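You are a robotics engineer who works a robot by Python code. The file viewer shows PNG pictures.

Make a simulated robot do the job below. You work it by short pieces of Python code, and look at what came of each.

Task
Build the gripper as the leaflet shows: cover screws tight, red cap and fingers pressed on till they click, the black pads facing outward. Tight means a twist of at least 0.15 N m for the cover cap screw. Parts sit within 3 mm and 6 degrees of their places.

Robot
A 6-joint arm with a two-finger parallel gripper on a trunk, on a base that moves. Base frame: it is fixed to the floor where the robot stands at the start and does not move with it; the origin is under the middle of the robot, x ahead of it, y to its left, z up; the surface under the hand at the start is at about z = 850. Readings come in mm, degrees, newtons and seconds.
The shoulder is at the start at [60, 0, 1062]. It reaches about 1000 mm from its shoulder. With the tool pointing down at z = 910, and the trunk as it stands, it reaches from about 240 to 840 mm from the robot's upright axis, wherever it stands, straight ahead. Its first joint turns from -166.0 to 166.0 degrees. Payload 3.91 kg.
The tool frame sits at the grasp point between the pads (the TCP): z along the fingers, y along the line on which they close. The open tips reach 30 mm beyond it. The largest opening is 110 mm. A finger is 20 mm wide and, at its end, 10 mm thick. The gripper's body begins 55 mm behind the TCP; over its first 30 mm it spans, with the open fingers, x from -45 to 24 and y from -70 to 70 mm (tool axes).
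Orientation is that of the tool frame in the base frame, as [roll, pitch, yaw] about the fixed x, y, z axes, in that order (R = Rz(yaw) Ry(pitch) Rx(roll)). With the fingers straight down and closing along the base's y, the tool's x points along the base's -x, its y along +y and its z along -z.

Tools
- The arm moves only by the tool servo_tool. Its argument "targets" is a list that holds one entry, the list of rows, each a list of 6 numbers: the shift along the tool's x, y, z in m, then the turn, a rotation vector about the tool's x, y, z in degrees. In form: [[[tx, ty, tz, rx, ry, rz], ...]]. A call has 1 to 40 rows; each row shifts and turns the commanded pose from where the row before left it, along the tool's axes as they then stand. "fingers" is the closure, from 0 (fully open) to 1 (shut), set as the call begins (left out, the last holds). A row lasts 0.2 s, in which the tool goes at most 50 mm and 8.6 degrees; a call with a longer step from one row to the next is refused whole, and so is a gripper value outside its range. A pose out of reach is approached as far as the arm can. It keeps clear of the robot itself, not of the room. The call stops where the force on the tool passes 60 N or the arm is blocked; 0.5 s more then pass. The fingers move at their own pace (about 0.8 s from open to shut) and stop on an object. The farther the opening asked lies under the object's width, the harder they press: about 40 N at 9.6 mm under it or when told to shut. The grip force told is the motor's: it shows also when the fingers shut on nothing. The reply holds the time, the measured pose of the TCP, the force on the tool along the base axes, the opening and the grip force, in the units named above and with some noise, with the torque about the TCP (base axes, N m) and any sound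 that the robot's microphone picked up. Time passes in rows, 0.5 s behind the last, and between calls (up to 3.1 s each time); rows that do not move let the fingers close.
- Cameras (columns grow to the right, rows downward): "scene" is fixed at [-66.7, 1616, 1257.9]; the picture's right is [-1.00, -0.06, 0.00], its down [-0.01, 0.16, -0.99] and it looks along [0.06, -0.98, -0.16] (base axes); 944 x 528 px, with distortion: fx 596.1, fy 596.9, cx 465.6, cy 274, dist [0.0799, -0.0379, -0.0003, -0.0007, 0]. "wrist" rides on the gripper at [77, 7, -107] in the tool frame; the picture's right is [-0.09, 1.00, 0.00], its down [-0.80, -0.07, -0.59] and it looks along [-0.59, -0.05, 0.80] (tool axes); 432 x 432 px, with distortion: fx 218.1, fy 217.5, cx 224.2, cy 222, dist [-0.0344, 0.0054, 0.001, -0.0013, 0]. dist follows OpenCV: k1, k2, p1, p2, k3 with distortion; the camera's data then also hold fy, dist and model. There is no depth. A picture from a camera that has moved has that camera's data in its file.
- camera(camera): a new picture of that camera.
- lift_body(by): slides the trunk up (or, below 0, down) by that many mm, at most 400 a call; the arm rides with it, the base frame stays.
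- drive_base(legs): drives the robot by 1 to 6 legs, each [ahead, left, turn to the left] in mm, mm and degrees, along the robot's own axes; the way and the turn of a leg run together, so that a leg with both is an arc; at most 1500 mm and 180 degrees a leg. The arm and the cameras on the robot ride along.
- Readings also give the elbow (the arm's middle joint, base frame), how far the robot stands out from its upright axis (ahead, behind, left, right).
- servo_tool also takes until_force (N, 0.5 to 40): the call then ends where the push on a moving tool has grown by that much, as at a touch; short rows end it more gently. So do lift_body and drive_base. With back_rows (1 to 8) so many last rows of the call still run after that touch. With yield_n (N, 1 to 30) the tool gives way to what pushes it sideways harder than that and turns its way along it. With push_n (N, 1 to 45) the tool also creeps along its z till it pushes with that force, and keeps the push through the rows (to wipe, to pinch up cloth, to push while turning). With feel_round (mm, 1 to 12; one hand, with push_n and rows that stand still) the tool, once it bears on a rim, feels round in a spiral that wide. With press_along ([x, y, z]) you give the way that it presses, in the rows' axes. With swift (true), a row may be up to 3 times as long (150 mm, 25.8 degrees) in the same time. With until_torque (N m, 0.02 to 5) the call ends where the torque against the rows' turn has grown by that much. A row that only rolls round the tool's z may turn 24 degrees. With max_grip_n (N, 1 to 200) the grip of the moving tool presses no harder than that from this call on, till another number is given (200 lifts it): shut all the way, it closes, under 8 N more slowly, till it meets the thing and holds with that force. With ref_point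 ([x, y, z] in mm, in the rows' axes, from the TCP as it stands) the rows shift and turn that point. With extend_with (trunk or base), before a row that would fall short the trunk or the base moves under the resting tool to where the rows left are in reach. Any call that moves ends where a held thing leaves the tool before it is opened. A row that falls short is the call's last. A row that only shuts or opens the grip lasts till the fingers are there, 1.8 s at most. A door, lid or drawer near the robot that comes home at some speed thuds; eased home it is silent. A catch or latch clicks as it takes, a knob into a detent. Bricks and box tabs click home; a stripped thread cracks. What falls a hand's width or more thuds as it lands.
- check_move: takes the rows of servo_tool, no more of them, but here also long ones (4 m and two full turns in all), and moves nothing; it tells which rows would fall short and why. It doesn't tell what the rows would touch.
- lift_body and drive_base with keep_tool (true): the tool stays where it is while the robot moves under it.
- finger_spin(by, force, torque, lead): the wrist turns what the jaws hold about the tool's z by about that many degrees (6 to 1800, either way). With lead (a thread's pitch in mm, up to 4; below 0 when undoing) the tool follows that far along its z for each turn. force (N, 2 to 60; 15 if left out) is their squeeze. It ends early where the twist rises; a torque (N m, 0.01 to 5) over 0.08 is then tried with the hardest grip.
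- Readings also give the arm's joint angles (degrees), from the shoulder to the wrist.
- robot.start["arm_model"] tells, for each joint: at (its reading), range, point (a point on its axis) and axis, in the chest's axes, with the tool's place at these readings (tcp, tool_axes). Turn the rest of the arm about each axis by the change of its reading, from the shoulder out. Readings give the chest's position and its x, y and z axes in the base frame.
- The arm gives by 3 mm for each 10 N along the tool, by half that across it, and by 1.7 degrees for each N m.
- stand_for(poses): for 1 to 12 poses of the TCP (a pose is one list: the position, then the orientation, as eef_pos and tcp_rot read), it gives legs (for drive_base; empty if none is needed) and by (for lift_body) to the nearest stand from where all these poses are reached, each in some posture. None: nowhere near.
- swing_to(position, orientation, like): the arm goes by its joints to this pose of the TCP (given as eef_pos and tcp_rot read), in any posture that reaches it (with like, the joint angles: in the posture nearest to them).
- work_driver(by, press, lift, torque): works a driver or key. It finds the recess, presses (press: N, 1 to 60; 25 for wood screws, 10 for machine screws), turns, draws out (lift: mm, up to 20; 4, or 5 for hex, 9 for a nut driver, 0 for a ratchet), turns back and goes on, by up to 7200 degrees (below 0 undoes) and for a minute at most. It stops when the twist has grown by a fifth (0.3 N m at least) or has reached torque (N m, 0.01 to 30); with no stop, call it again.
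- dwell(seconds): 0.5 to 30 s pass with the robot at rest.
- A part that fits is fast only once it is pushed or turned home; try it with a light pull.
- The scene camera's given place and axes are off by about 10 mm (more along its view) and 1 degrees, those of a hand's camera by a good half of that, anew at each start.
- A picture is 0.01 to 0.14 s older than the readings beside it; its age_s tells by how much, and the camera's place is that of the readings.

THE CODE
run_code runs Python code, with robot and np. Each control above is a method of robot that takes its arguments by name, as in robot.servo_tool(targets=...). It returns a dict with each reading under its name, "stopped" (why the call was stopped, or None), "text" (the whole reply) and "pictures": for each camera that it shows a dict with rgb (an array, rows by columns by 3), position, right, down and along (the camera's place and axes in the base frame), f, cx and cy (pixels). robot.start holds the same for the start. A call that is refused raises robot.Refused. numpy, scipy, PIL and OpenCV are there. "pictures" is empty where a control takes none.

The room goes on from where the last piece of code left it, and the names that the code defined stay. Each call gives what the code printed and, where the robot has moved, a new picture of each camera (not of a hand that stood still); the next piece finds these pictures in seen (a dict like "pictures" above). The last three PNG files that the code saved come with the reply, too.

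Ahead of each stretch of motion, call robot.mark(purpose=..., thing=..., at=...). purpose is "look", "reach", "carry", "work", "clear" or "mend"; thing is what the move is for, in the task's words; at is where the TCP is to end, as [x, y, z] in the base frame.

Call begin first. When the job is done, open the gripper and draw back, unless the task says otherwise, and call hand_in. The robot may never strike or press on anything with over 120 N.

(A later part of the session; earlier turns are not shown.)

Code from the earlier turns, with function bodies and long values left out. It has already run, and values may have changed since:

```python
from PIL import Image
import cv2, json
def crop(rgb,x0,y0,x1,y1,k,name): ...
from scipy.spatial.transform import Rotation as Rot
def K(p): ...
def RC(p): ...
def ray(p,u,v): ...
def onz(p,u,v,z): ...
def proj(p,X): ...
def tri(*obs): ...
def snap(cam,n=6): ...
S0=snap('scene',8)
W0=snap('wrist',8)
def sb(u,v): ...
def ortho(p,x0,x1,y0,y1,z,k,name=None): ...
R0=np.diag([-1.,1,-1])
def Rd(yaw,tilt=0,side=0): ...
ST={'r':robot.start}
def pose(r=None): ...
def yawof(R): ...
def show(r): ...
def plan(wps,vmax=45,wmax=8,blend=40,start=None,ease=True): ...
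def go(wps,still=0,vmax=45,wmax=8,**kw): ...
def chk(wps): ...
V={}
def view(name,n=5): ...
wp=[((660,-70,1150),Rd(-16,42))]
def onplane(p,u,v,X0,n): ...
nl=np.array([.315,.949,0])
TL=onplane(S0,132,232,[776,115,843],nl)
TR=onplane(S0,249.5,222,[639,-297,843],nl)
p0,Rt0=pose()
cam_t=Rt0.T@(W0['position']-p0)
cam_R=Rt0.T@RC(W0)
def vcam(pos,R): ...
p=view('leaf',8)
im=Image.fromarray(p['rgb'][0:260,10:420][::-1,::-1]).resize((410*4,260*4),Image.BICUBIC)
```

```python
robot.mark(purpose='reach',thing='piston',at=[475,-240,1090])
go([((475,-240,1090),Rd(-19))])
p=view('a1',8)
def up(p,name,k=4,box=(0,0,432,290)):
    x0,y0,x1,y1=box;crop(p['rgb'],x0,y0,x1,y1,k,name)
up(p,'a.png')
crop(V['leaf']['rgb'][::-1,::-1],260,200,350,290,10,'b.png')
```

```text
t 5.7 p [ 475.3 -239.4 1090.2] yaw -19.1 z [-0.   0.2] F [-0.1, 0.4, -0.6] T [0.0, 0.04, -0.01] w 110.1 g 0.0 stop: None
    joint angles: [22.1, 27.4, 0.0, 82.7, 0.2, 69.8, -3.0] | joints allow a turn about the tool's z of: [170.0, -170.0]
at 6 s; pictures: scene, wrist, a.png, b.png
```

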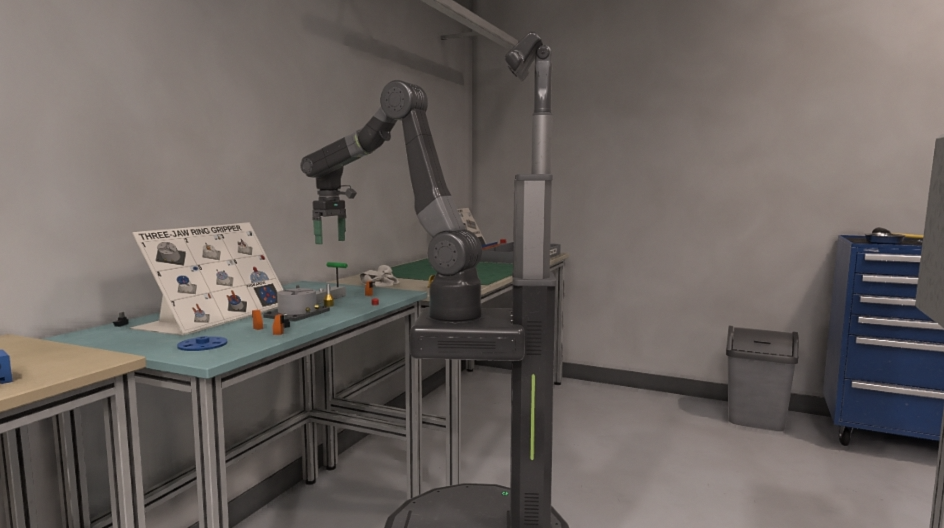

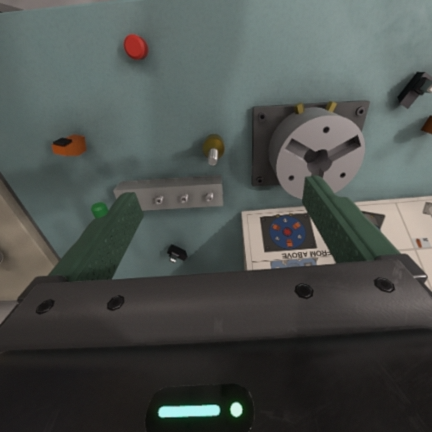

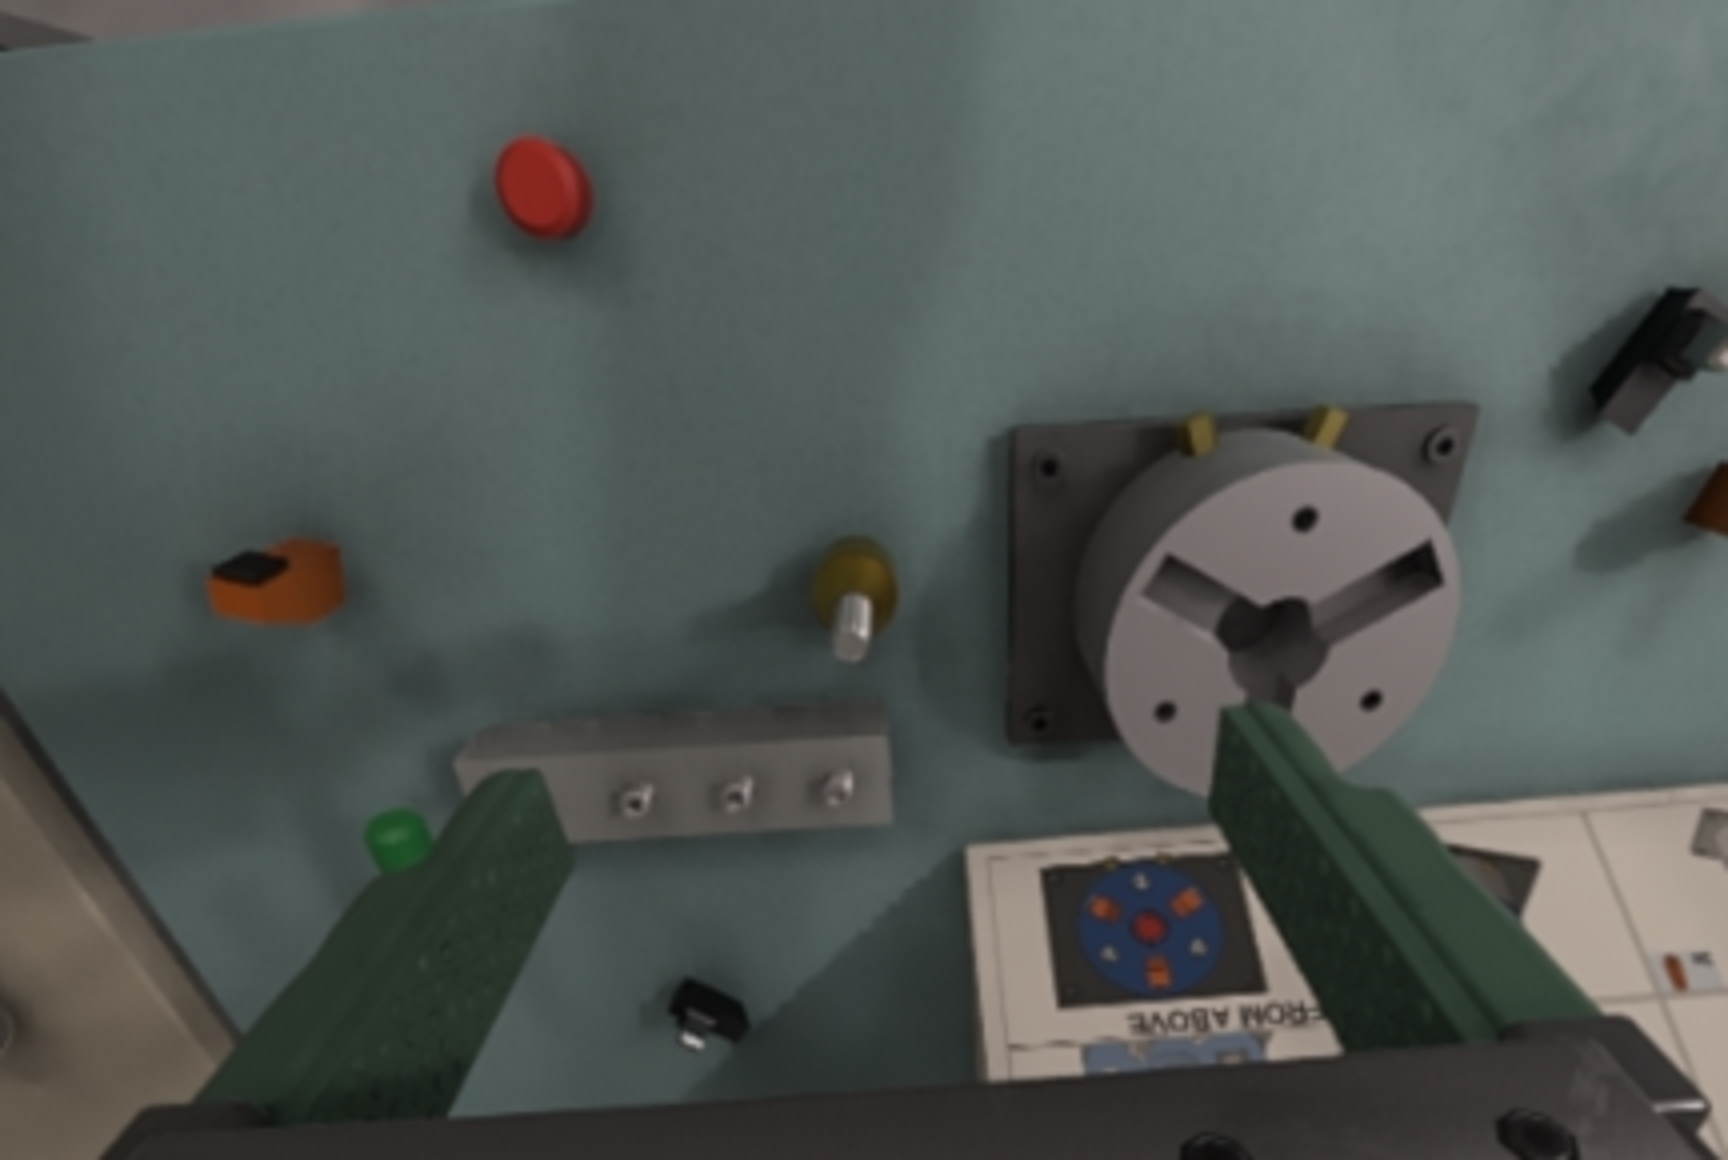

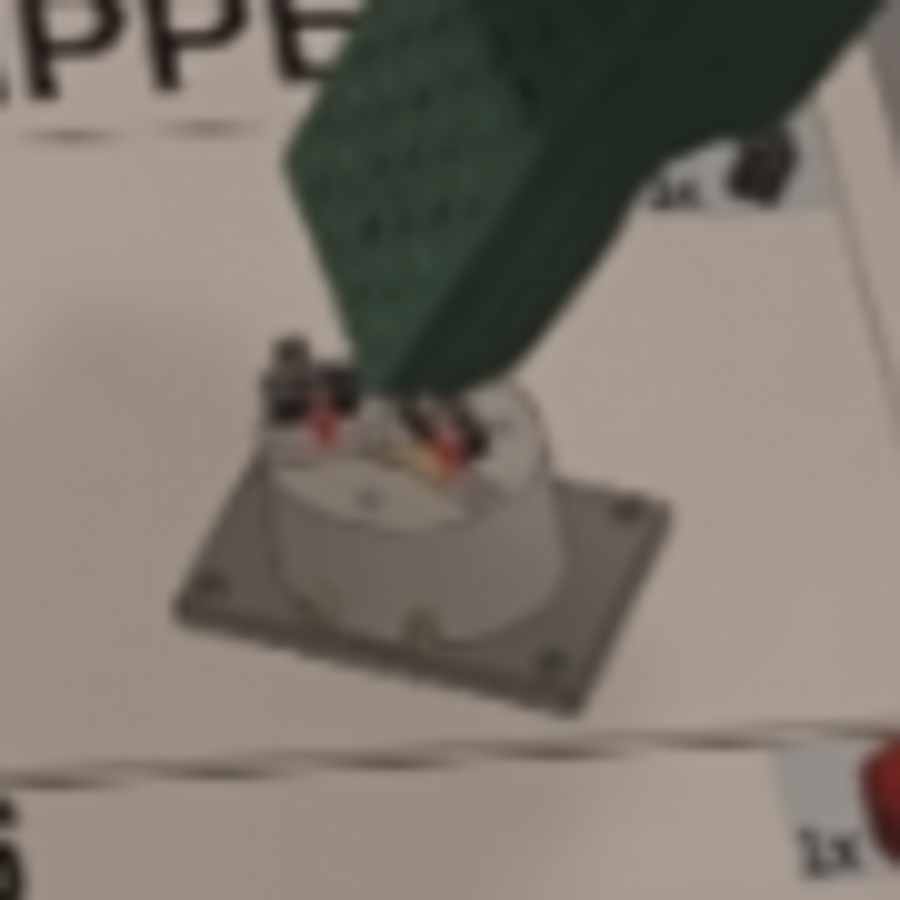

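```python
for n in V:
    p=V[n];t,R=p['tcp'];print(n,R.T@(p['position']-t),Rot.from_matrix(cam_R.T@R.T@RC(p)).as_rotvec(degrees=True))
p=V['a1'];t,R=p['tcp']
print((proj(p,[t+R@np.array(x) for x in [(10,-55,30),(-10,-55,30),(10,55,30),(-10,55,30),(10,-65,30),(10,65,30)]])+.5)*4)
def blob(p,u,v,r=4,dark=True,it=3):
    g=p['rgb'].astype(float).mean(2)
    for _ in range(it):
        k=8;pt=cv2.getRectSubPix(g.astype(np.float32),(2*int(r)+5,2*int(r)+5),(u,v));pt=cv2.resize(pt,None,fx=k,fy=k,interpolation=cv2.INTER_CUBIC)
        n=pt.shape[0];yy,xx=(np.mgrid[:n,:n]-(n-1)/2)/k;rr=np.hypot(xx,yy)
        bg=np.median(pt[(rr>r-.7)&(rr<r+.3)]);w=(bg-pt) if dark else (pt-bg)
        w=np.where(rr<r,w,0);w=np.clip(w-.35*w.max(),0,.35*w.max())
        u+=(w*xx).sum()/w.sum();v+=(w*yy).sum()/w.sum()
    return (round(float(u),2),round(float(v),2))
OBS={}
def addobs(vn,d,k=4,off=(0,0),r=4):
    for n,(a,b,*rr) in d.items():
        uv=(off[0]+(a+.5)/k-.5,off[1]+(b+.5)/k-.5)
        r_=rr[0] if rr else r
        OBS[(vn,n)]=blob(V[vn],*uv,r=r_) if r_ else uv
addobs('a1',dict(h0=(1304,518,6),hR=(1165,710,5),hL=(1371,699,5),b1=(1048,466,3),b2=(1443,444,3),b3=(1038,722,2.5)))
addobs('w0',dict(h0=(257,315),hR=(189,434),hL=(377,473),b1=(157,195,2.5),b2=(521,279,2.5),b4=(531,476,2.5)),k=5,off=(0,110))
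for n in ['h0','hR','hL','b1','b2']: print(n,OBS[('a1',n)],tri((V['a1'],*OBS[('a1',n)]),(V['w0'],*OBS[('w0',n)])))
def gam(rgb,g=.6): return (255*(rgb/255.)**g).astype(np.uint8)
crop(gam(p['rgb']),90,170,170,250,12,'a.png');crop(gam(p['rgb']),280,160,360,240,12,'b.png');crop(gam(p['rgb']),372,55,432,125,14,'c.png')
```

```text
w0 [  78.4     5.91 -107.41] [ 0. -0.  0.]
leaf [  77.77    7.36 -107.05] [-0.01  0.   -0.03]
a1 [  75.52    8.57 -105.94] [ 0.1  -0.08  0.04]
[[ 569.49  755.51]
 [ 602.37  850.12]
 [1208.44  703.37]
 [1195.65  805.12]
 [ 514.29  760.33]
 [1268.19  698.84]]
h0 (325.7, 129.38) (array([ 513.41, -123.02,  930.94]), [2.1, 2.1])
hR (290.84, 177.42) (array([ 556.65, -176.03,  931.64]), [2.37, 2.37])
hL (342.34, 174.62) (array([ 581.24, -111.85,  930.73]), [2.46, 2.46])
b1 (261.84, 116.54) (array([ 482.25, -183.22,  878.92]), [2.24, 2.24])
b2 (360.78, 111.24) (array([530.11, -57.69, 876.76]), [2.3, 2.3])
at 6 s; pictures: a.png, b.png, c.png
```

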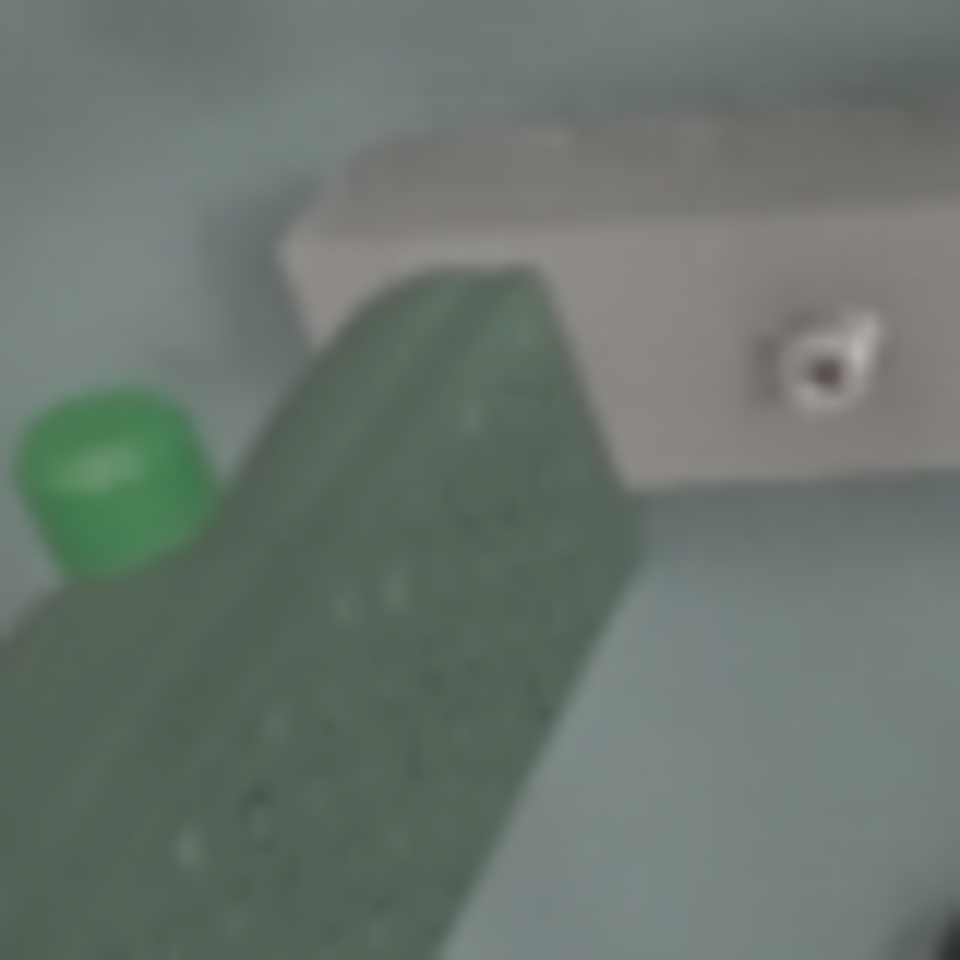

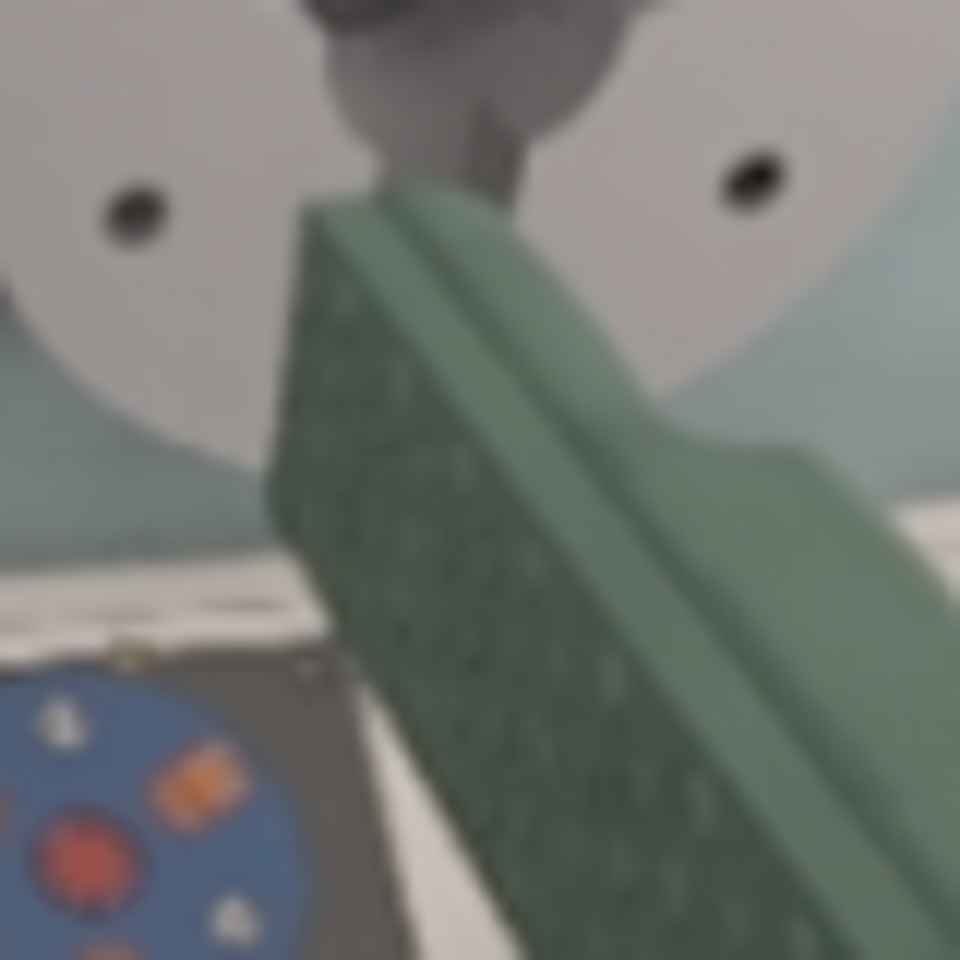

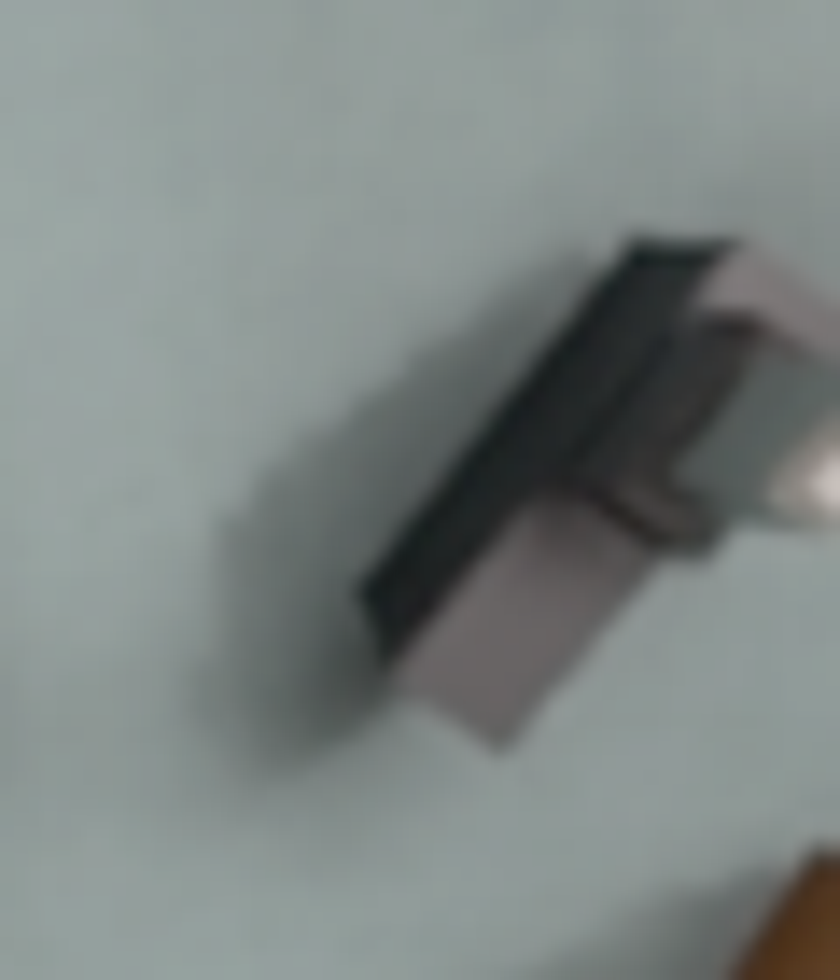

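```python
for i in range(4):
    r=robot.camera(camera='wrist');q=r['pictures']['wrist'];print(list(r.keys()),q['position'],list(q['right']),list(q['along']))
for i in range(4):
    r=robot.dwell(seconds=.5);print(r['t'],r['eef_pos'],r['tcp_rot'],r['joint angles'],r['chest position'],r['ft_force'],r['robot x, y, heading'])
r=robot.camera(camera='wrist');q=r['pictures']['wrist'];print(list(r.keys()),q['position'],list(q['right']),list(q['along']))
```

```text
['stopped', 'text', 'taken', 'pictures'] [ 406.8 -207.  1196.3] [np.float64(0.4106), np.float64(0.9118), np.float64(0.0033)] [np.float64(0.5407), np.float64(-0.2405), np.float64(-0.8061)]
['stopped', 'text', 'taken', 'pictures'] [ 406.8 -207.  1196.3] [np.float64(0.4106), np.float64(0.9118), np.float64(0.0033)] [np.float64(0.5407), np.float64(-0.2405), np.float64(-0.8061)]
['stopped', 'text', 'taken', 'pictures'] [ 406.8 -207.  1196.3] [np.float64(0.4106), np.float64(0.9118), np.float64(0.0033)] [np.float64(0.5407), np.float64(-0.2405), np.float64(-0.8061)]
['stopped', 'text', 'taken', 'pictures'] [ 406.8 -207.  1196.3] [np.float64(0.4106), np.float64(0.9118), np.float64(0.0033)] [np.float64(0.5407), np.float64(-0.2405), np.float64(-0.8061)]
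6.2 [475.3, -239.4, 1090.2] [179.8, -0.1, 160.8] [22.0, 27.4, 0.0, 82.7, 0.2, 69.8, -3.0] [0.3, -0.5, 1062.2] [0.3, -0.2, 0.1] [3.2, -1.0, 0.1]
6.7 [475.3, -239.4, 1090.2] [179.8, -0.1, 160.8] [22.0, 27.4, 0.0, 82.7, 0.2, 69.8, -3.0] [0.3, -0.5, 1062.2] [-0.1, -0.2, -1.1] [3.2, -1.0, 0.1]
7.2 [477.3, -237.8, 1089.0] [179.8, -0.1, 160.8] [22.0, 27.5, 0.0, 82.8, 0.2, 69.7, -2.9] [0.3, -0.5, 1062.2] [-0.6, -0.5, -0.3] [3.2, -1.0, 0.1]
7.8 [477.3, -237.8, 1089.0] [179.8, -0.1, 160.8] [22.0, 27.5, 0.0, 82.8, 0.2, 69.7, -2.9] [0.3, -0.5, 1062.2] [-0.2, 1.2, 0.2] [3.2, -1.0, 0.1]
['stopped', 'text', 'taken', 'pictures'] [ 405.4 -207.4 1196.3] [np.float64(0.4109), np.float64(0.9117), np.float64(0.0028)] [np.float64(0.5407), np.float64(-0.2413), np.float64(-0.8058)]
at 8 s; pictures: scene, wrist
```

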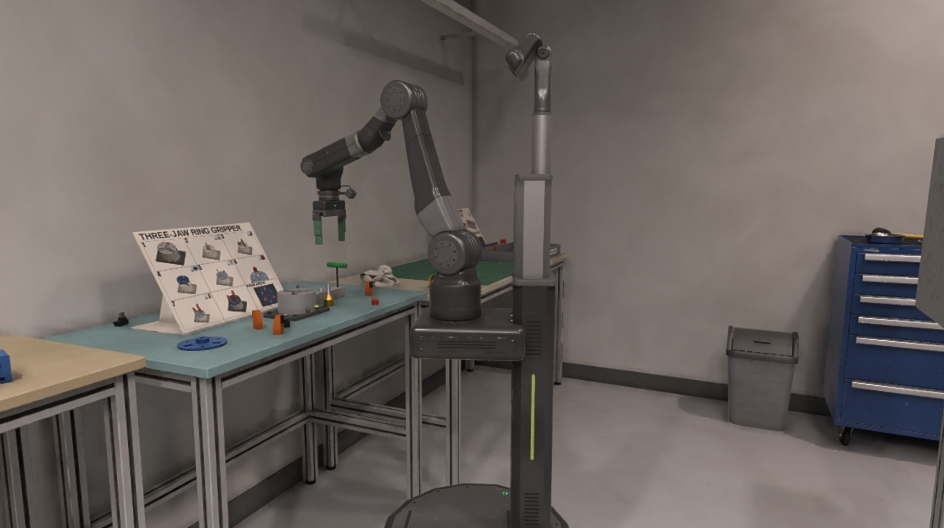

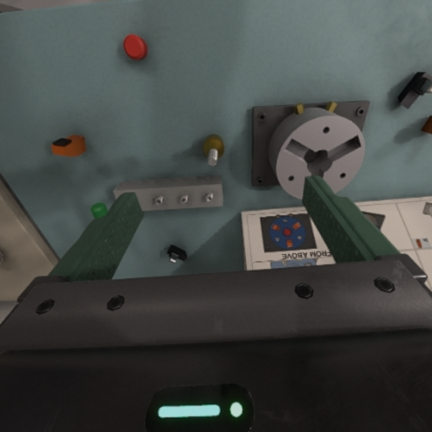

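```python
ST['r']=robot.dwell(seconds=.5) if False else ST['r']
p=view('a2',8)
addobs('a2',dict(h0=(1304,520,6),hR=(1165,712,5),hL=(1371,701,5),b1=(1048,468,3),b2=(1441,446,3),b3=(1038,724,2.5)))
for n in ['h0','hR','hL']: print(n,OBS[('a1',n)],OBS[('a2',n)],onz(V['a1'],*OBS[('a1',n)],925),onz(V['a2'],*OBS[('a2',n)],925))
crop(gam(V['leaf']['rgb'],.8),30,0,230,130,7,'a.png');crop(gam(V['a1']['rgb'],.8),232,185,432,285,7,'b.png');crop(gam(V['w0']['rgb'],.8),0,195,220,305,7,'c.png')
```

```text
h0 (325.7, 129.38) (325.77, 129.57) [ 513.5  -121.32  925.  ] [ 512.41 -121.92  925.  ]
hR (290.84, 177.42) (290.77, 177.86) [ 557.64 -175.25  925.  ] [ 556.89 -176.13  925.  ]
hL (342.34, 174.62) (342.38, 174.94) [ 582.02 -110.09  925.  ] [ 581.17 -110.76  925.  ]
at 8 s; pictures: a.png, b.png, c.png
```

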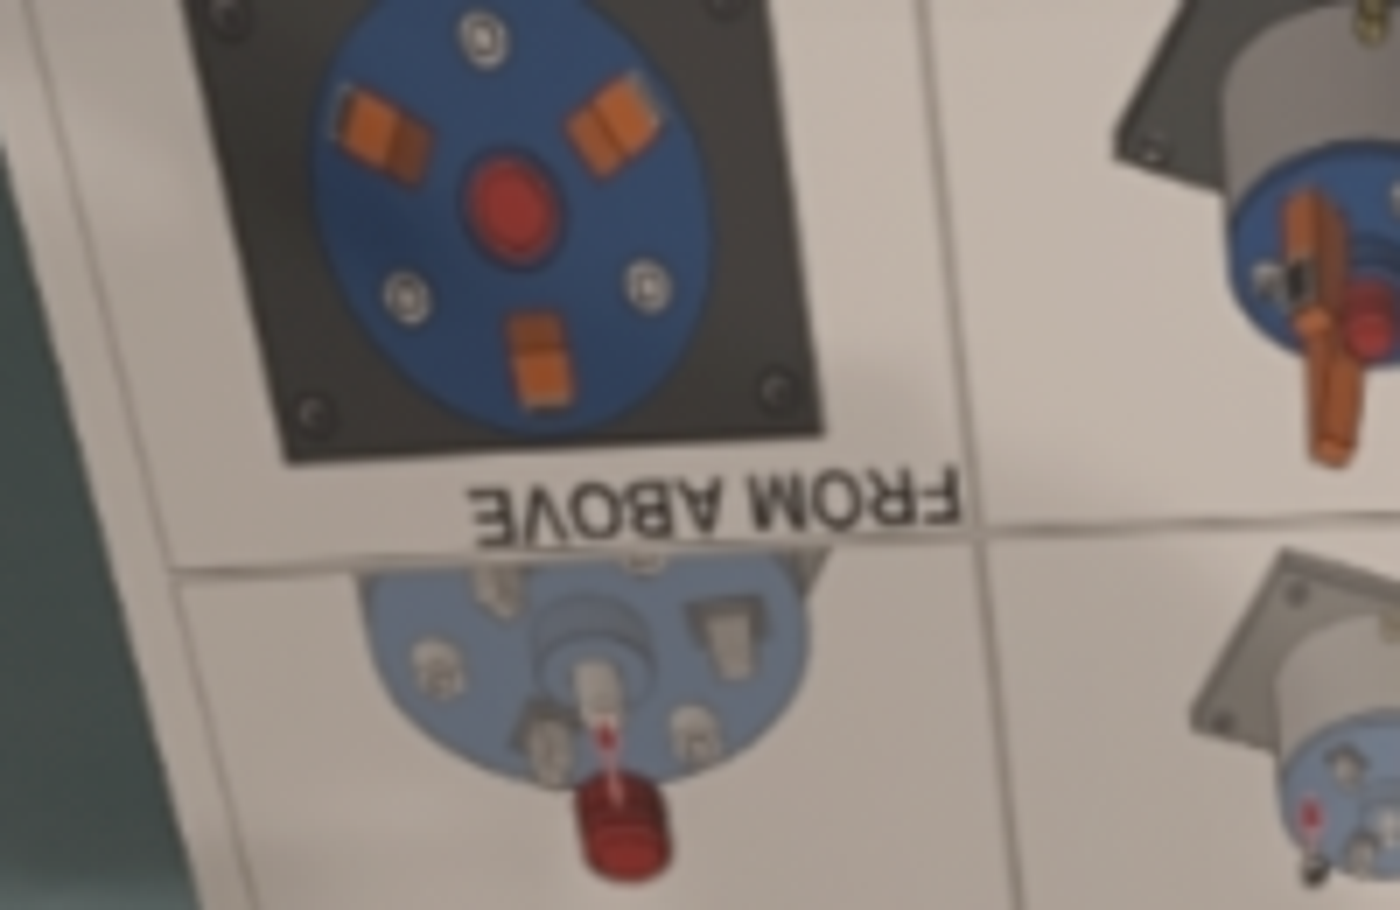

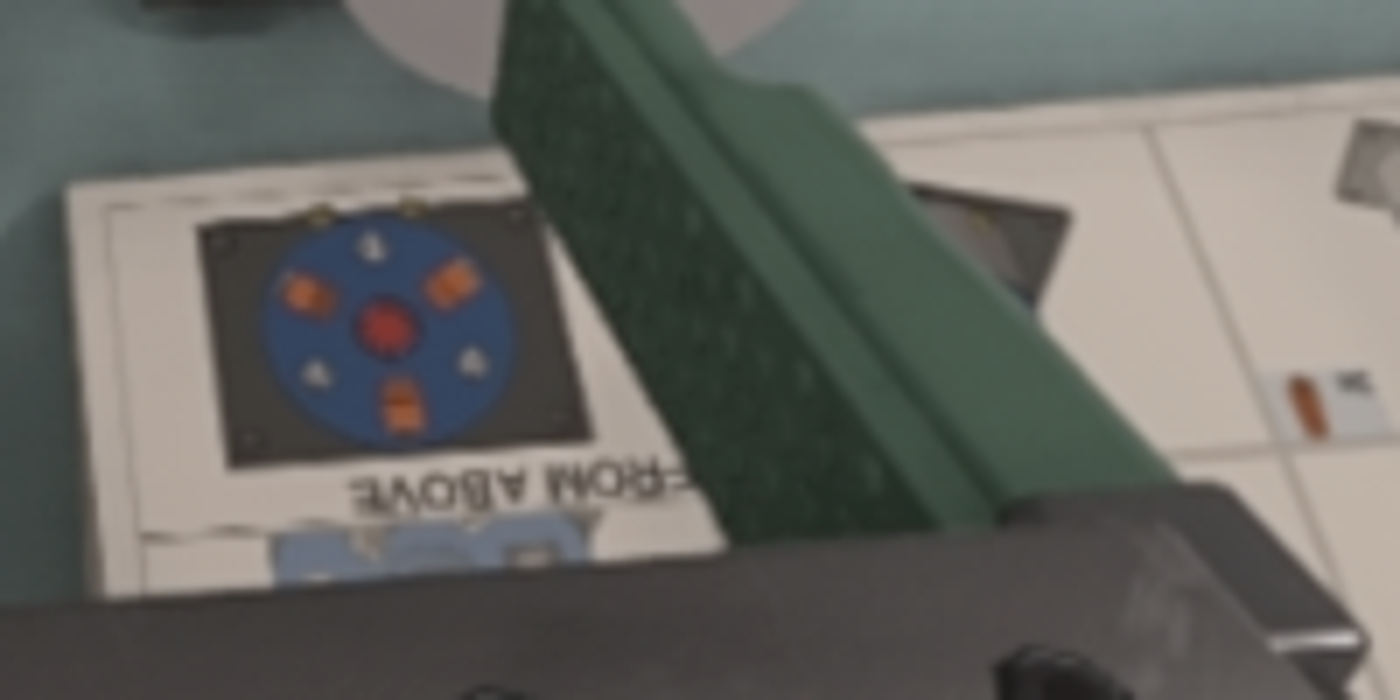

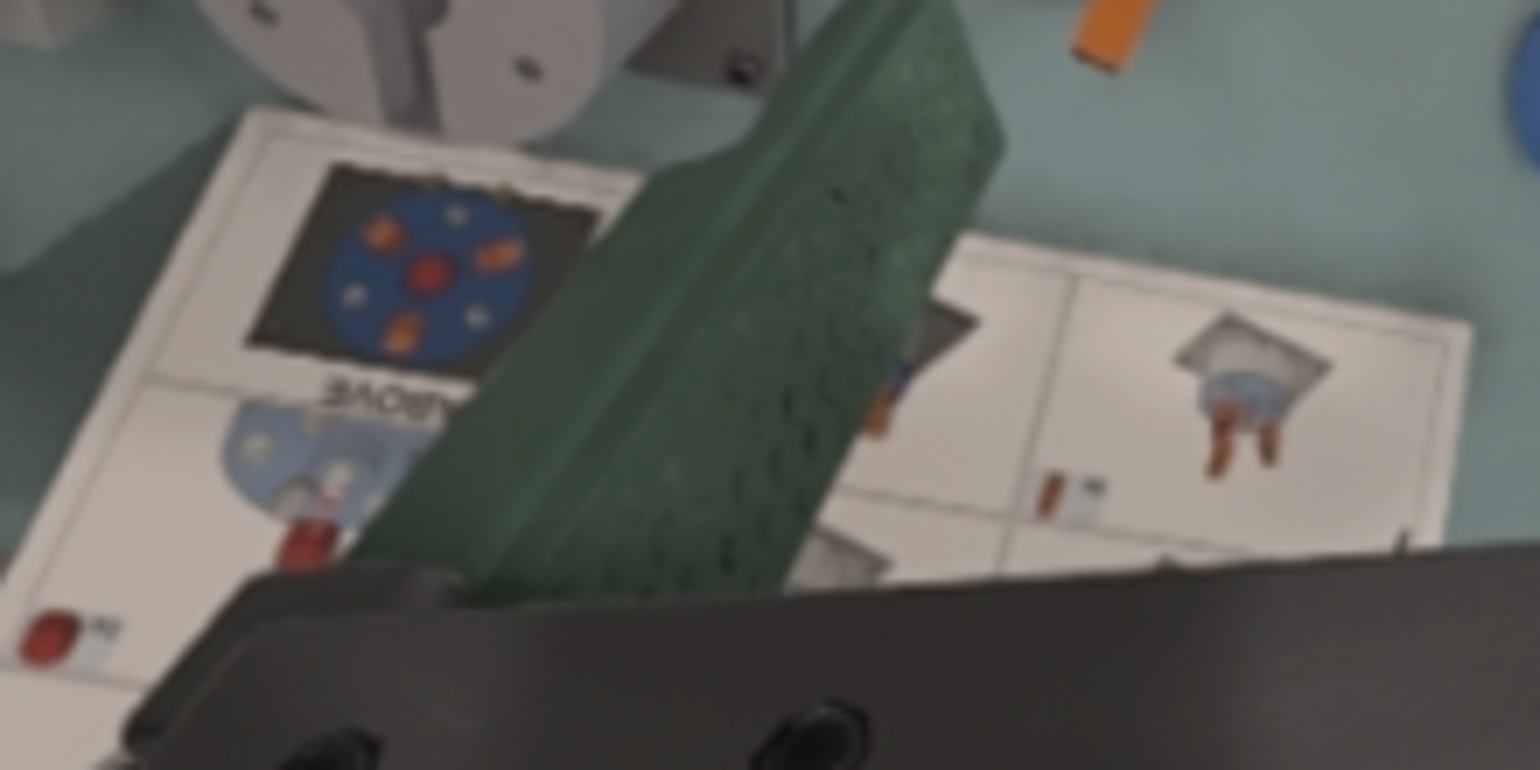

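```python
from scipy.optimize import least_squares
from scipy.ndimage import map_coordinates
CT0=np.array([77.,7,-107])
def toolpose(p):
    R=RC(p)@cam_R.T;return np.array(p['position'])-R@CT0,R
CAL=np.zeros(6)
def mk(p,cal=None,dp=None):
    cal=CAL if cal is None else cal
    t,R=toolpose(p)
    if dp is not None: t=t+dp[:3];R=Rot.from_rotvec(dp[3:],degrees=True).as_matrix()@R
    Rc=R@Rot.from_rotvec(cal[3:6],degrees=True).as_matrix()@cam_R
    return dict(p,position=t+R@(CT0+cal[:3]),right=Rc[:,0],down=Rc[:,1],along=Rc[:,2],tool=(t,R))
def toolcam(p,cal=None):
    cal=CAL if cal is None else cal
    Rc=Rot.from_rotvec(cal[3:6],degrees=True).as_matrix()@cam_R
    return dict(p,position=CT0+cal[:3],right=Rc[:,0],down=Rc[:,1],along=Rc[:,2])
def proj(p,X):
    X=np.atleast_2d(np.array(X,float)); c=(X-p['position'])@np.array([p['right'],p['down'],p['along']]).T
    x=c[:,0]/c[:,2];y=c[:,1]/c[:,2];r2=x*x+y*y;k1,k2,p1,p2,k3=p['dist'];f=1+k1*r2+k2*r2*r2
    return np.stack([p['f']*(x*f+2*p1*x*y+p2*(r2+2*x*x))+p['cx'],p['fy']*(y*f+p1*(r2+2*y*y)+2*p2*x*y)+p['cy']],1)
def seg(a,b,n=10,m=.12): return np.array(a,float)+np.linspace(m,1-m,n)[:,None]*(np.array(b,float)-np.array(a,float))
def arc(c,r,a0=0,a1=360,n=36):
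    a=np.radians(np.linspace(a0,a1,n));return np.array(c,float)+r*np.stack([np.cos(a),np.sin(a),0*a],1)
def findedges(rgb,uv,rng=2.5):
    t=np.gradient(uv,axis=0);t/=np.linalg.norm(t,axis=1)[:,None]+1e-9;n=np.stack([-t[:,1],t[:,0]],1)
    s=np.arange(-rng-.5,rng+.501,.125);P=uv[:,None]+s[None,:,None]*n[:,None]
    I=0
    for d in(-.7,0,.7):
        Q=P+d*t[:,None];I=I+cv2.remap(rgb.astype(np.float32),Q[...,0].astype(np.float32),Q[...,1].astype(np.float32),cv2.INTER_CUBIC,borderMode=cv2.BORDER_REPLICATE)/3
    g=np.linalg.norm(I[:,8:]-I[:,:-8],axis=2);sc=s[4:-4];j=g.argmax(1);gm=g.max(1)
    w=np.clip(g-.6*gm[:,None],0,None)*(abs(sc[None]-sc[j][:,None])<1.3);off=(w*sc).sum(1)/(w.sum(1)+1e-9)
    ok=(j>0)&(j<len(sc)-1)&(gm>5)&(uv.min(1)>2)&(uv[:,0]<rgb.shape[1]-3)
    return uv+off[:,None]*n,n,ok
def overlay(p,curves,name,box=None,k=8,g=.7,pts=None,m=12):
    U=[proj(p,c) for c in curves]
    if box is None:
        a=np.vstack(U);box=(max(0,int(a[:,0].min())-m),max(0,int(a[:,1].min())-m),min(p['rgb'].shape[1],int(a[:,0].max())+m),min(p['rgb'].shape[0],int(a[:,1].max())+m));k=max(2,min(14,1200//max(box[2]-box[0],box[3]-box[1])))
    x0,y0,x1,y1=box;im=cv2.resize(gam(p['rgb'],g)[y0:y1,x0:x1],None,fx=k,fy=k,interpolation=cv2.INTER_CUBIC)
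    for u in U:
        q=(((u-[x0,y0]+.5)*k-.5)*16).round().astype(np.int32)
        if len(q)>1: cv2.polylines(im,[q],False,(255,255,0),1,cv2.LINE_AA,4)
        else: cv2.circle(im,tuple(int(x) for x in q[0]),40,(255,0,255),1,cv2.LINE_AA,4)
    if pts is not None:
        for u in pts: cv2.circle(im,tuple(int(x) for x in ((u-[x0,y0]+.5)*k-.5)),2,(255,0,0),-1)
    Image.fromarray(im).save(name);print(name,'box',box,'k',k)
def addraw(vn,d,k,off,r=0,dark=True):
    for n,(a,b) in d.items():
        uv=(off[0]+(a+.5)/k-.5,off[1]+(b+.5)/k-.5);OBS[(vn,n)]=blob(V[vn],*uv,r=r,dark=dark) if r else uv
addraw('leaf',dict(l0=(485,39),l1=(407,297),l2=(648,286),lc=(513,209),lq=(287,465),lg=(176,575)),7,(30,0))
addraw('a1',dict(l0=(372,247),l1=(316,374),l2=(473,363)),7,(232,185),3.5,False);addraw('a1',dict(lc=(387,327),lq=(229,469),lg=(141,539),lLb=(1148,126),lR=(67,186)),7,(232,185))
addraw('w0',dict(l0=(457,214),l1=(355,296),l2=(478,316)),7,(0,195),3,False);addraw('w0',dict(lc=(430,274),lq=(245,345),lg=(148,378),lLb=(1075,275),lR=(253,107)),7,(0,195))
def fingcurves(w,hx=10,zt=30):
    h=w/2
    return [seg((hx,-h,zt),(-hx,-h,zt),8,.2),seg((hx,h,zt),(-hx,h,zt),8,.2),seg((-hx,-h,zt-3),(-hx,-h,-22),14,0),seg((-hx,h,zt-3),(-hx,h,-22),14,0),seg((hx,h,zt-4),(hx,h,-35),14,0)]
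TIPS=[((10,-55,30),(134.1,191.4)),((-10,-55,30),(143.5,214.9)),((10,55,30),(304.8,176.5)),((-10,55,30),(301.5,201.6))]
FE=[]
DP={};PT={}
def BA(verbose=True,sp=.5,sr=.06):
    global CAL
    from collections import Counter
    cnt=Counter(n for v,n in OBS);names=[n for n in cnt if cnt[n]>1];obs=[(v,n) for v,n in OBS if n in names];vs=sorted({v for v,n in obs})
    X0=[]
    for n in list(names):
        o=[(mk(V[v]),*OBS[(v,m)]) for v,m in obs if m==n]
        if np.ptp([q[0]['position'] for q in o],axis=0).max()<20: names.remove(n);continue
        X0.append(tri(*o)[0])
    obs=[(v,n) for v,n in obs if n in names]
    idx={v:[names.index(n) for vv,n in obs if vv==v] for v in vs};uv={v:np.array([OBS[(vv,n)] for vv,n in obs if vv==v]) for v in vs}
    def f(x,parts=False):
        cal=x[:8];dp=x[8:8+6*len(vs)].reshape(-1,6);X=x[8+6*len(vs):].reshape(-1,3)
        ro=[(proj(mk(V[v],cal,dp[i]),X[idx[v]])-uv[v]).ravel()/.25 for i,v in enumerate(vs) if len(idx[v])]
        tc=toolcam(W0,cal)
        if FE: rf=[np.concatenate([(((proj(tc,c)-e)*n).sum(1)*ok)/.5 for c,(e,n,ok) in zip(fingcurves(w,10+cal[6],30+cal[7]),E)]) for w,E in FE]
        else: rf=[(proj(tc,[a for a,b in TIPS])-[b for a,b in TIPS]).ravel()/.7]
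        if parts: return ro,rf
        return np.concatenate(ro+rf+[cal/[5,5,5,.6,.6,.6,.3,.5],(dp/([sp]*3+[sr]*3)).ravel()])
    s=least_squares(f,np.r_[CAL[:6],0,0,np.zeros(6*len(vs)),np.ravel(X0)],loss='soft_l1',f_scale=2)
    x=s.x;CAL=x[:8];sd=np.sqrt(np.diag(np.linalg.inv(s.jac.T@s.jac)))
    for i,v in enumerate(vs): DP[v]=x[8+6*i:14+6*i]
    for i,n in enumerate(names): PT[n]=x[8+6*len(vs):].reshape(-1,3)[i]
    ro,rf=f(x,True)
    print('CAL',CAL,'sd',sd[:8],'rms px',np.sqrt(np.mean(np.concatenate(ro)**2))*.25,np.sqrt(np.mean(np.concatenate(rf)**2))*.5)
    if verbose:
        for v in vs: print(' ',v,DP[v])
        for n in names: print(' ',n,PT[n])
BA(False)
tc=toolcam(V['a1'])
FE=[(110.1,[findedges(V[v]['rgb'],proj(tc,c)) for c in fingcurves(110.1)]) for v in ('leaf','w0')]
BA()
overlay(toolcam(V['leaf']),fingcurves(110.1,10+CAL[6],30+CAL[7]),'a.png',pts=np.vstack([e[ok] for e,n,ok in FE[0][1]]))
```

```text
CAL [-3.48  1.82 10.36 -0.51 -0.56  0.43 -0.   -0.  ] sd [0.72 0.43 0.79 0.13 0.32 0.09 0.3  0.5 ] rms px 0.07952334096565926 0.476740261573916
CAL [-5.45  1.77  9.26 -0.46  0.15  0.38 -0.34 -0.91] sd [0.3  0.26 0.76 0.08 0.18 0.08 0.07 0.68] rms px 0.0863372150848787 0.6974322558658302
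  a1 [-0.15 -0.4   0.36 -0.03 -0.01  0.02]
  a2 [ 0.71  0.23  0.06  0.01 -0.03 -0.01]
  leaf [-0.89  0.12 -0.85  0.03  0.05 -0.02]
  w0 [ 0.24  0.03  0.26 -0.01 -0.03  0.  ]
  h0 [ 518.9  -120.77  918.31]
  hR [ 562.28 -174.85  918.43]
  hL [ 587.17 -110.11  918.51]
  b1 [ 487.03 -181.25  864.33]
  b2 [535.85 -54.55 864.67]
  l0 [ 662.65 -199.91  874.75]
  l1 [ 671.8  -223.55  902.94]
  l2 [ 684.33 -187.64  903.14]
  lc [ 672.86 -203.7   893.56]
  lq [ 674.12 -250.19  922.21]
  lg [ 674.24 -274.21  934.64]
  lLb [720.28  -6.72 861.32]
  lR [ 626.27 -267.29  853.14]
a.png box (103, 166, 366, 283) k 4
at 8 s; pictures: a.png
```

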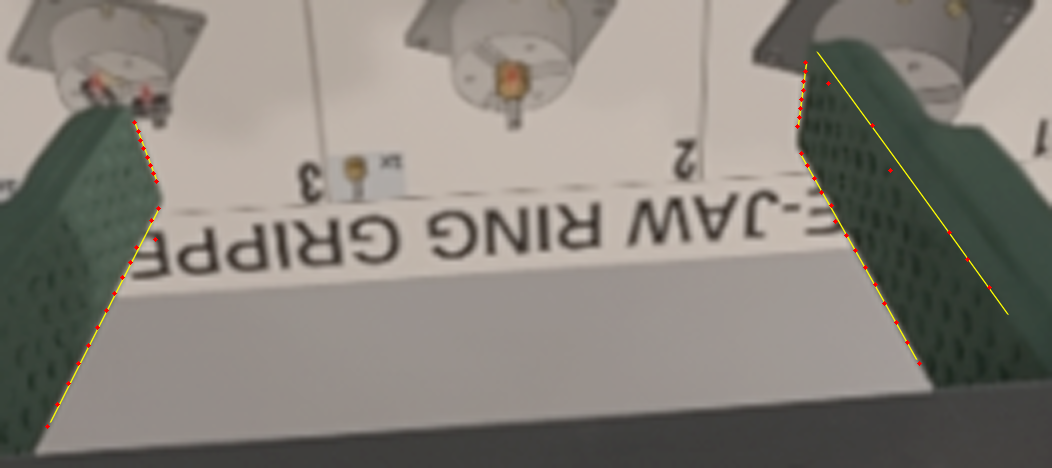

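```python
def fingcurves(w,hx=10,zt=30):
    h=w/2
    return [seg((hx,-h,zt),(-hx,-h,zt),8,.2),seg((hx,h,zt),(-hx,h,zt),8,.2),seg((-hx,-h,zt-3),(-hx,-h,-22),14,0),seg((-hx,h,zt-3),(-hx,h,-22),14,0),seg((hx,h+1,zt),(hx,h+3.5,zt),4,0),seg((hx,-h-1,zt),(hx,-h-3.5,zt),4,0)]
tc=toolcam(V['a1'])
FE=[(110.1,[findedges(V[v]['rgb'],proj(tc,c)) for c in fingcurves(110.1)]) for v in ('a1','w0')]
BA(False)
print({n:PT[n] for n in('h0','hR','hL','lR')})
def cv(n): return mk(V[n],None,DP.get(n))
def hous():
    global HC,HA
    H=np.array([PT[n] for n in('h0','hR','hL')]);HC=H.mean(0);d=H-HC
    HA=np.mean((np.degrees(np.arctan2(d[:,1],d[:,0]))-[180,300,60]+180)%360-180);print('HC',HC,'HA',HA,np.linalg.norm(d,axis=1))
hous()
def dirv(a): return np.array([np.cos(np.radians(a)),np.sin(np.radians(a)),0])
def poly(P,n=6):
    P=[np.array(x,float) for x in P];return np.vstack([seg(P[i],P[i+1],n,0) for i in range(len(P)-1)])
def hcurves(c,A,R=55,rb=16,sw=8,sl=52):
    cs=[arc(c,R),arc(c,rb)]
    for a in(A,A+120,A+240):
        e,t=dirv(a),dirv(a+90);cs+=[poly([c+e*15+t*sw,c+e*sl+t*sw,c+e*sl-t*sw,c+e*15-t*sw]),arc(c-e*40,3)]
    return cs
overlay(cv('a1'),hcurves(HC,HA),'a.png')
p=cv('a1')
for z in(915,920,925,930): print(onz(p,850/4-.4,643/4-.4,z))
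for z in(865,870,875): print(onz(p,854/4-.4,595/4-.4,z))
c=onz(p,850/4-.4,643/4-.4,925)
Z=np.array([0,0,1.])
def at(c,z): return np.array([c[0],c[1],z],float)
overlay(p,[arc(at(c,850),15),arc(at(c,870),15),arc(at(c,925),5)],'b.png')
crop(gam(S0['rgb'],.8),315,278,345,312,28,'c.png')
```

```text
CAL [-5.01  1.79  9.46 -0.45 -0.02  0.4  -0.5  -0.88] sd [0.39 0.25 0.74 0.08 0.2  0.07 0.08 0.66] rms px 0.08345503554839521 0.3114388062004686
{'h0': array([ 519.37, -120.9 ,  918.22]), 'hR': array([ 562.76, -175.02,  918.49]), 'hL': array([ 587.67, -110.27,  918.61]), 'lR': array([ 627.01, -267.62,  853.28])}
HC [ 556.6  -135.39  918.44] HA -21.15646212296255 [39.95 40.1  39.96]
a.png box (264, 103, 375, 210) k 10
[ 498.71 -260.82  915.  ]
[ 497.11 -259.84  920.  ]
[ 495.52 -258.86  925.  ]
[ 493.92 -257.87  930.  ]
[ 498.88 -261.16  865.  ]
[ 497.53 -260.32  870.  ]
[ 496.18 -259.49  875.  ]
b.png box (191, 120, 235, 176) k 14
at 8 s; pictures: a.png, b.png, c.png
```

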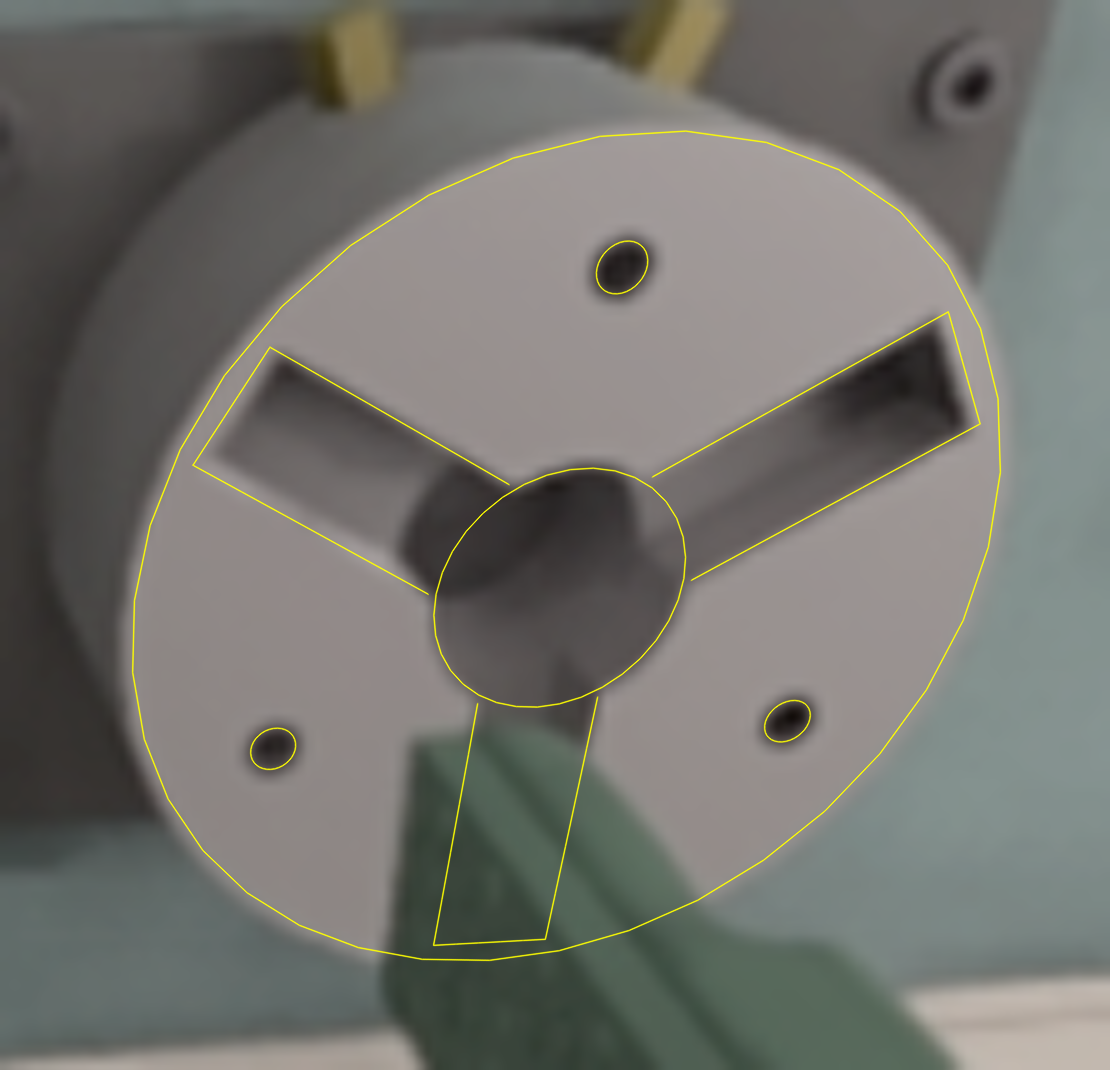

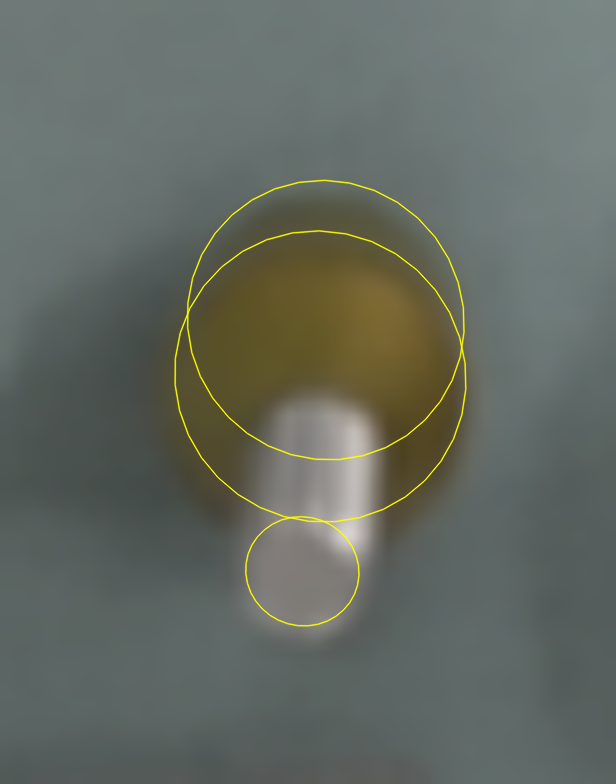

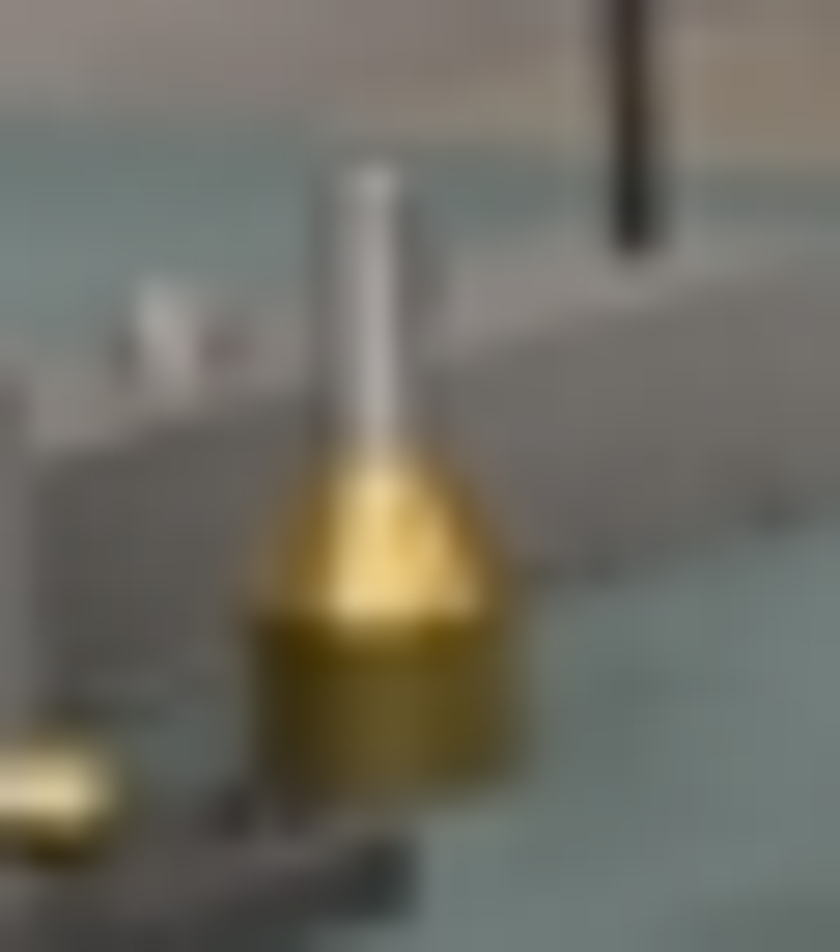

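```python
def pose(r=None):
    return toolpose(robot.camera(camera='wrist')['pictures']['wrist'])
def show(r):
    ST['r']=r;p,R=pose()
    print('t',r['t'],'p',p,'eef',r['eef_pos'],'yaw %.1f'%yawof(R),'z',(R[:,2]*57.3).round(1)[:2],'F',r['ft_force'],'T',r['wrist_torque'],'w',r['width'],'g',r['finger_force'],'stop:',r['stopped'])
    ex=[l for l in r['text'].split('\n') if l.split(':')[0] not in('t','eef_pos','tcp_rot','ft_force','wrist_torque','width','finger_force','elbow','trunk travel left (down, up)','robot x, y, heading','stands out','chest position','chest axes')]
    print('   ',' | '.join(ex))
    return r
def fw(w): return float(np.clip(1-w/110,0,1))
robot.mark(purpose='reach',thing='piston',at=[497.5,-260,932])
go([((497.5,-260,972),Rd(-21))],still=2,fingers=fw(40))
view('p1');up(V['p1'],'a.png')
```

```text
t 9.2 p [ 496.74 -257.48  971.86] eef [497.0, -257.7, 971.7] yaw -20.8 z [-0.  -0.1] F [1.5, -0.6, 0.1] T [0.03, -0.02, 0.0] w 39.6 g 0.1 stop: None
    mean force: [0.05, -0.23, 0.05] | joint angles: [23.1, 39.6, 0.0, 85.5, -0.1, 54.8, -2.2] | joints allow a turn about the tool's z of: [170.0, -170.0]
at 9 s; pictures: scene, wrist, a.png
```

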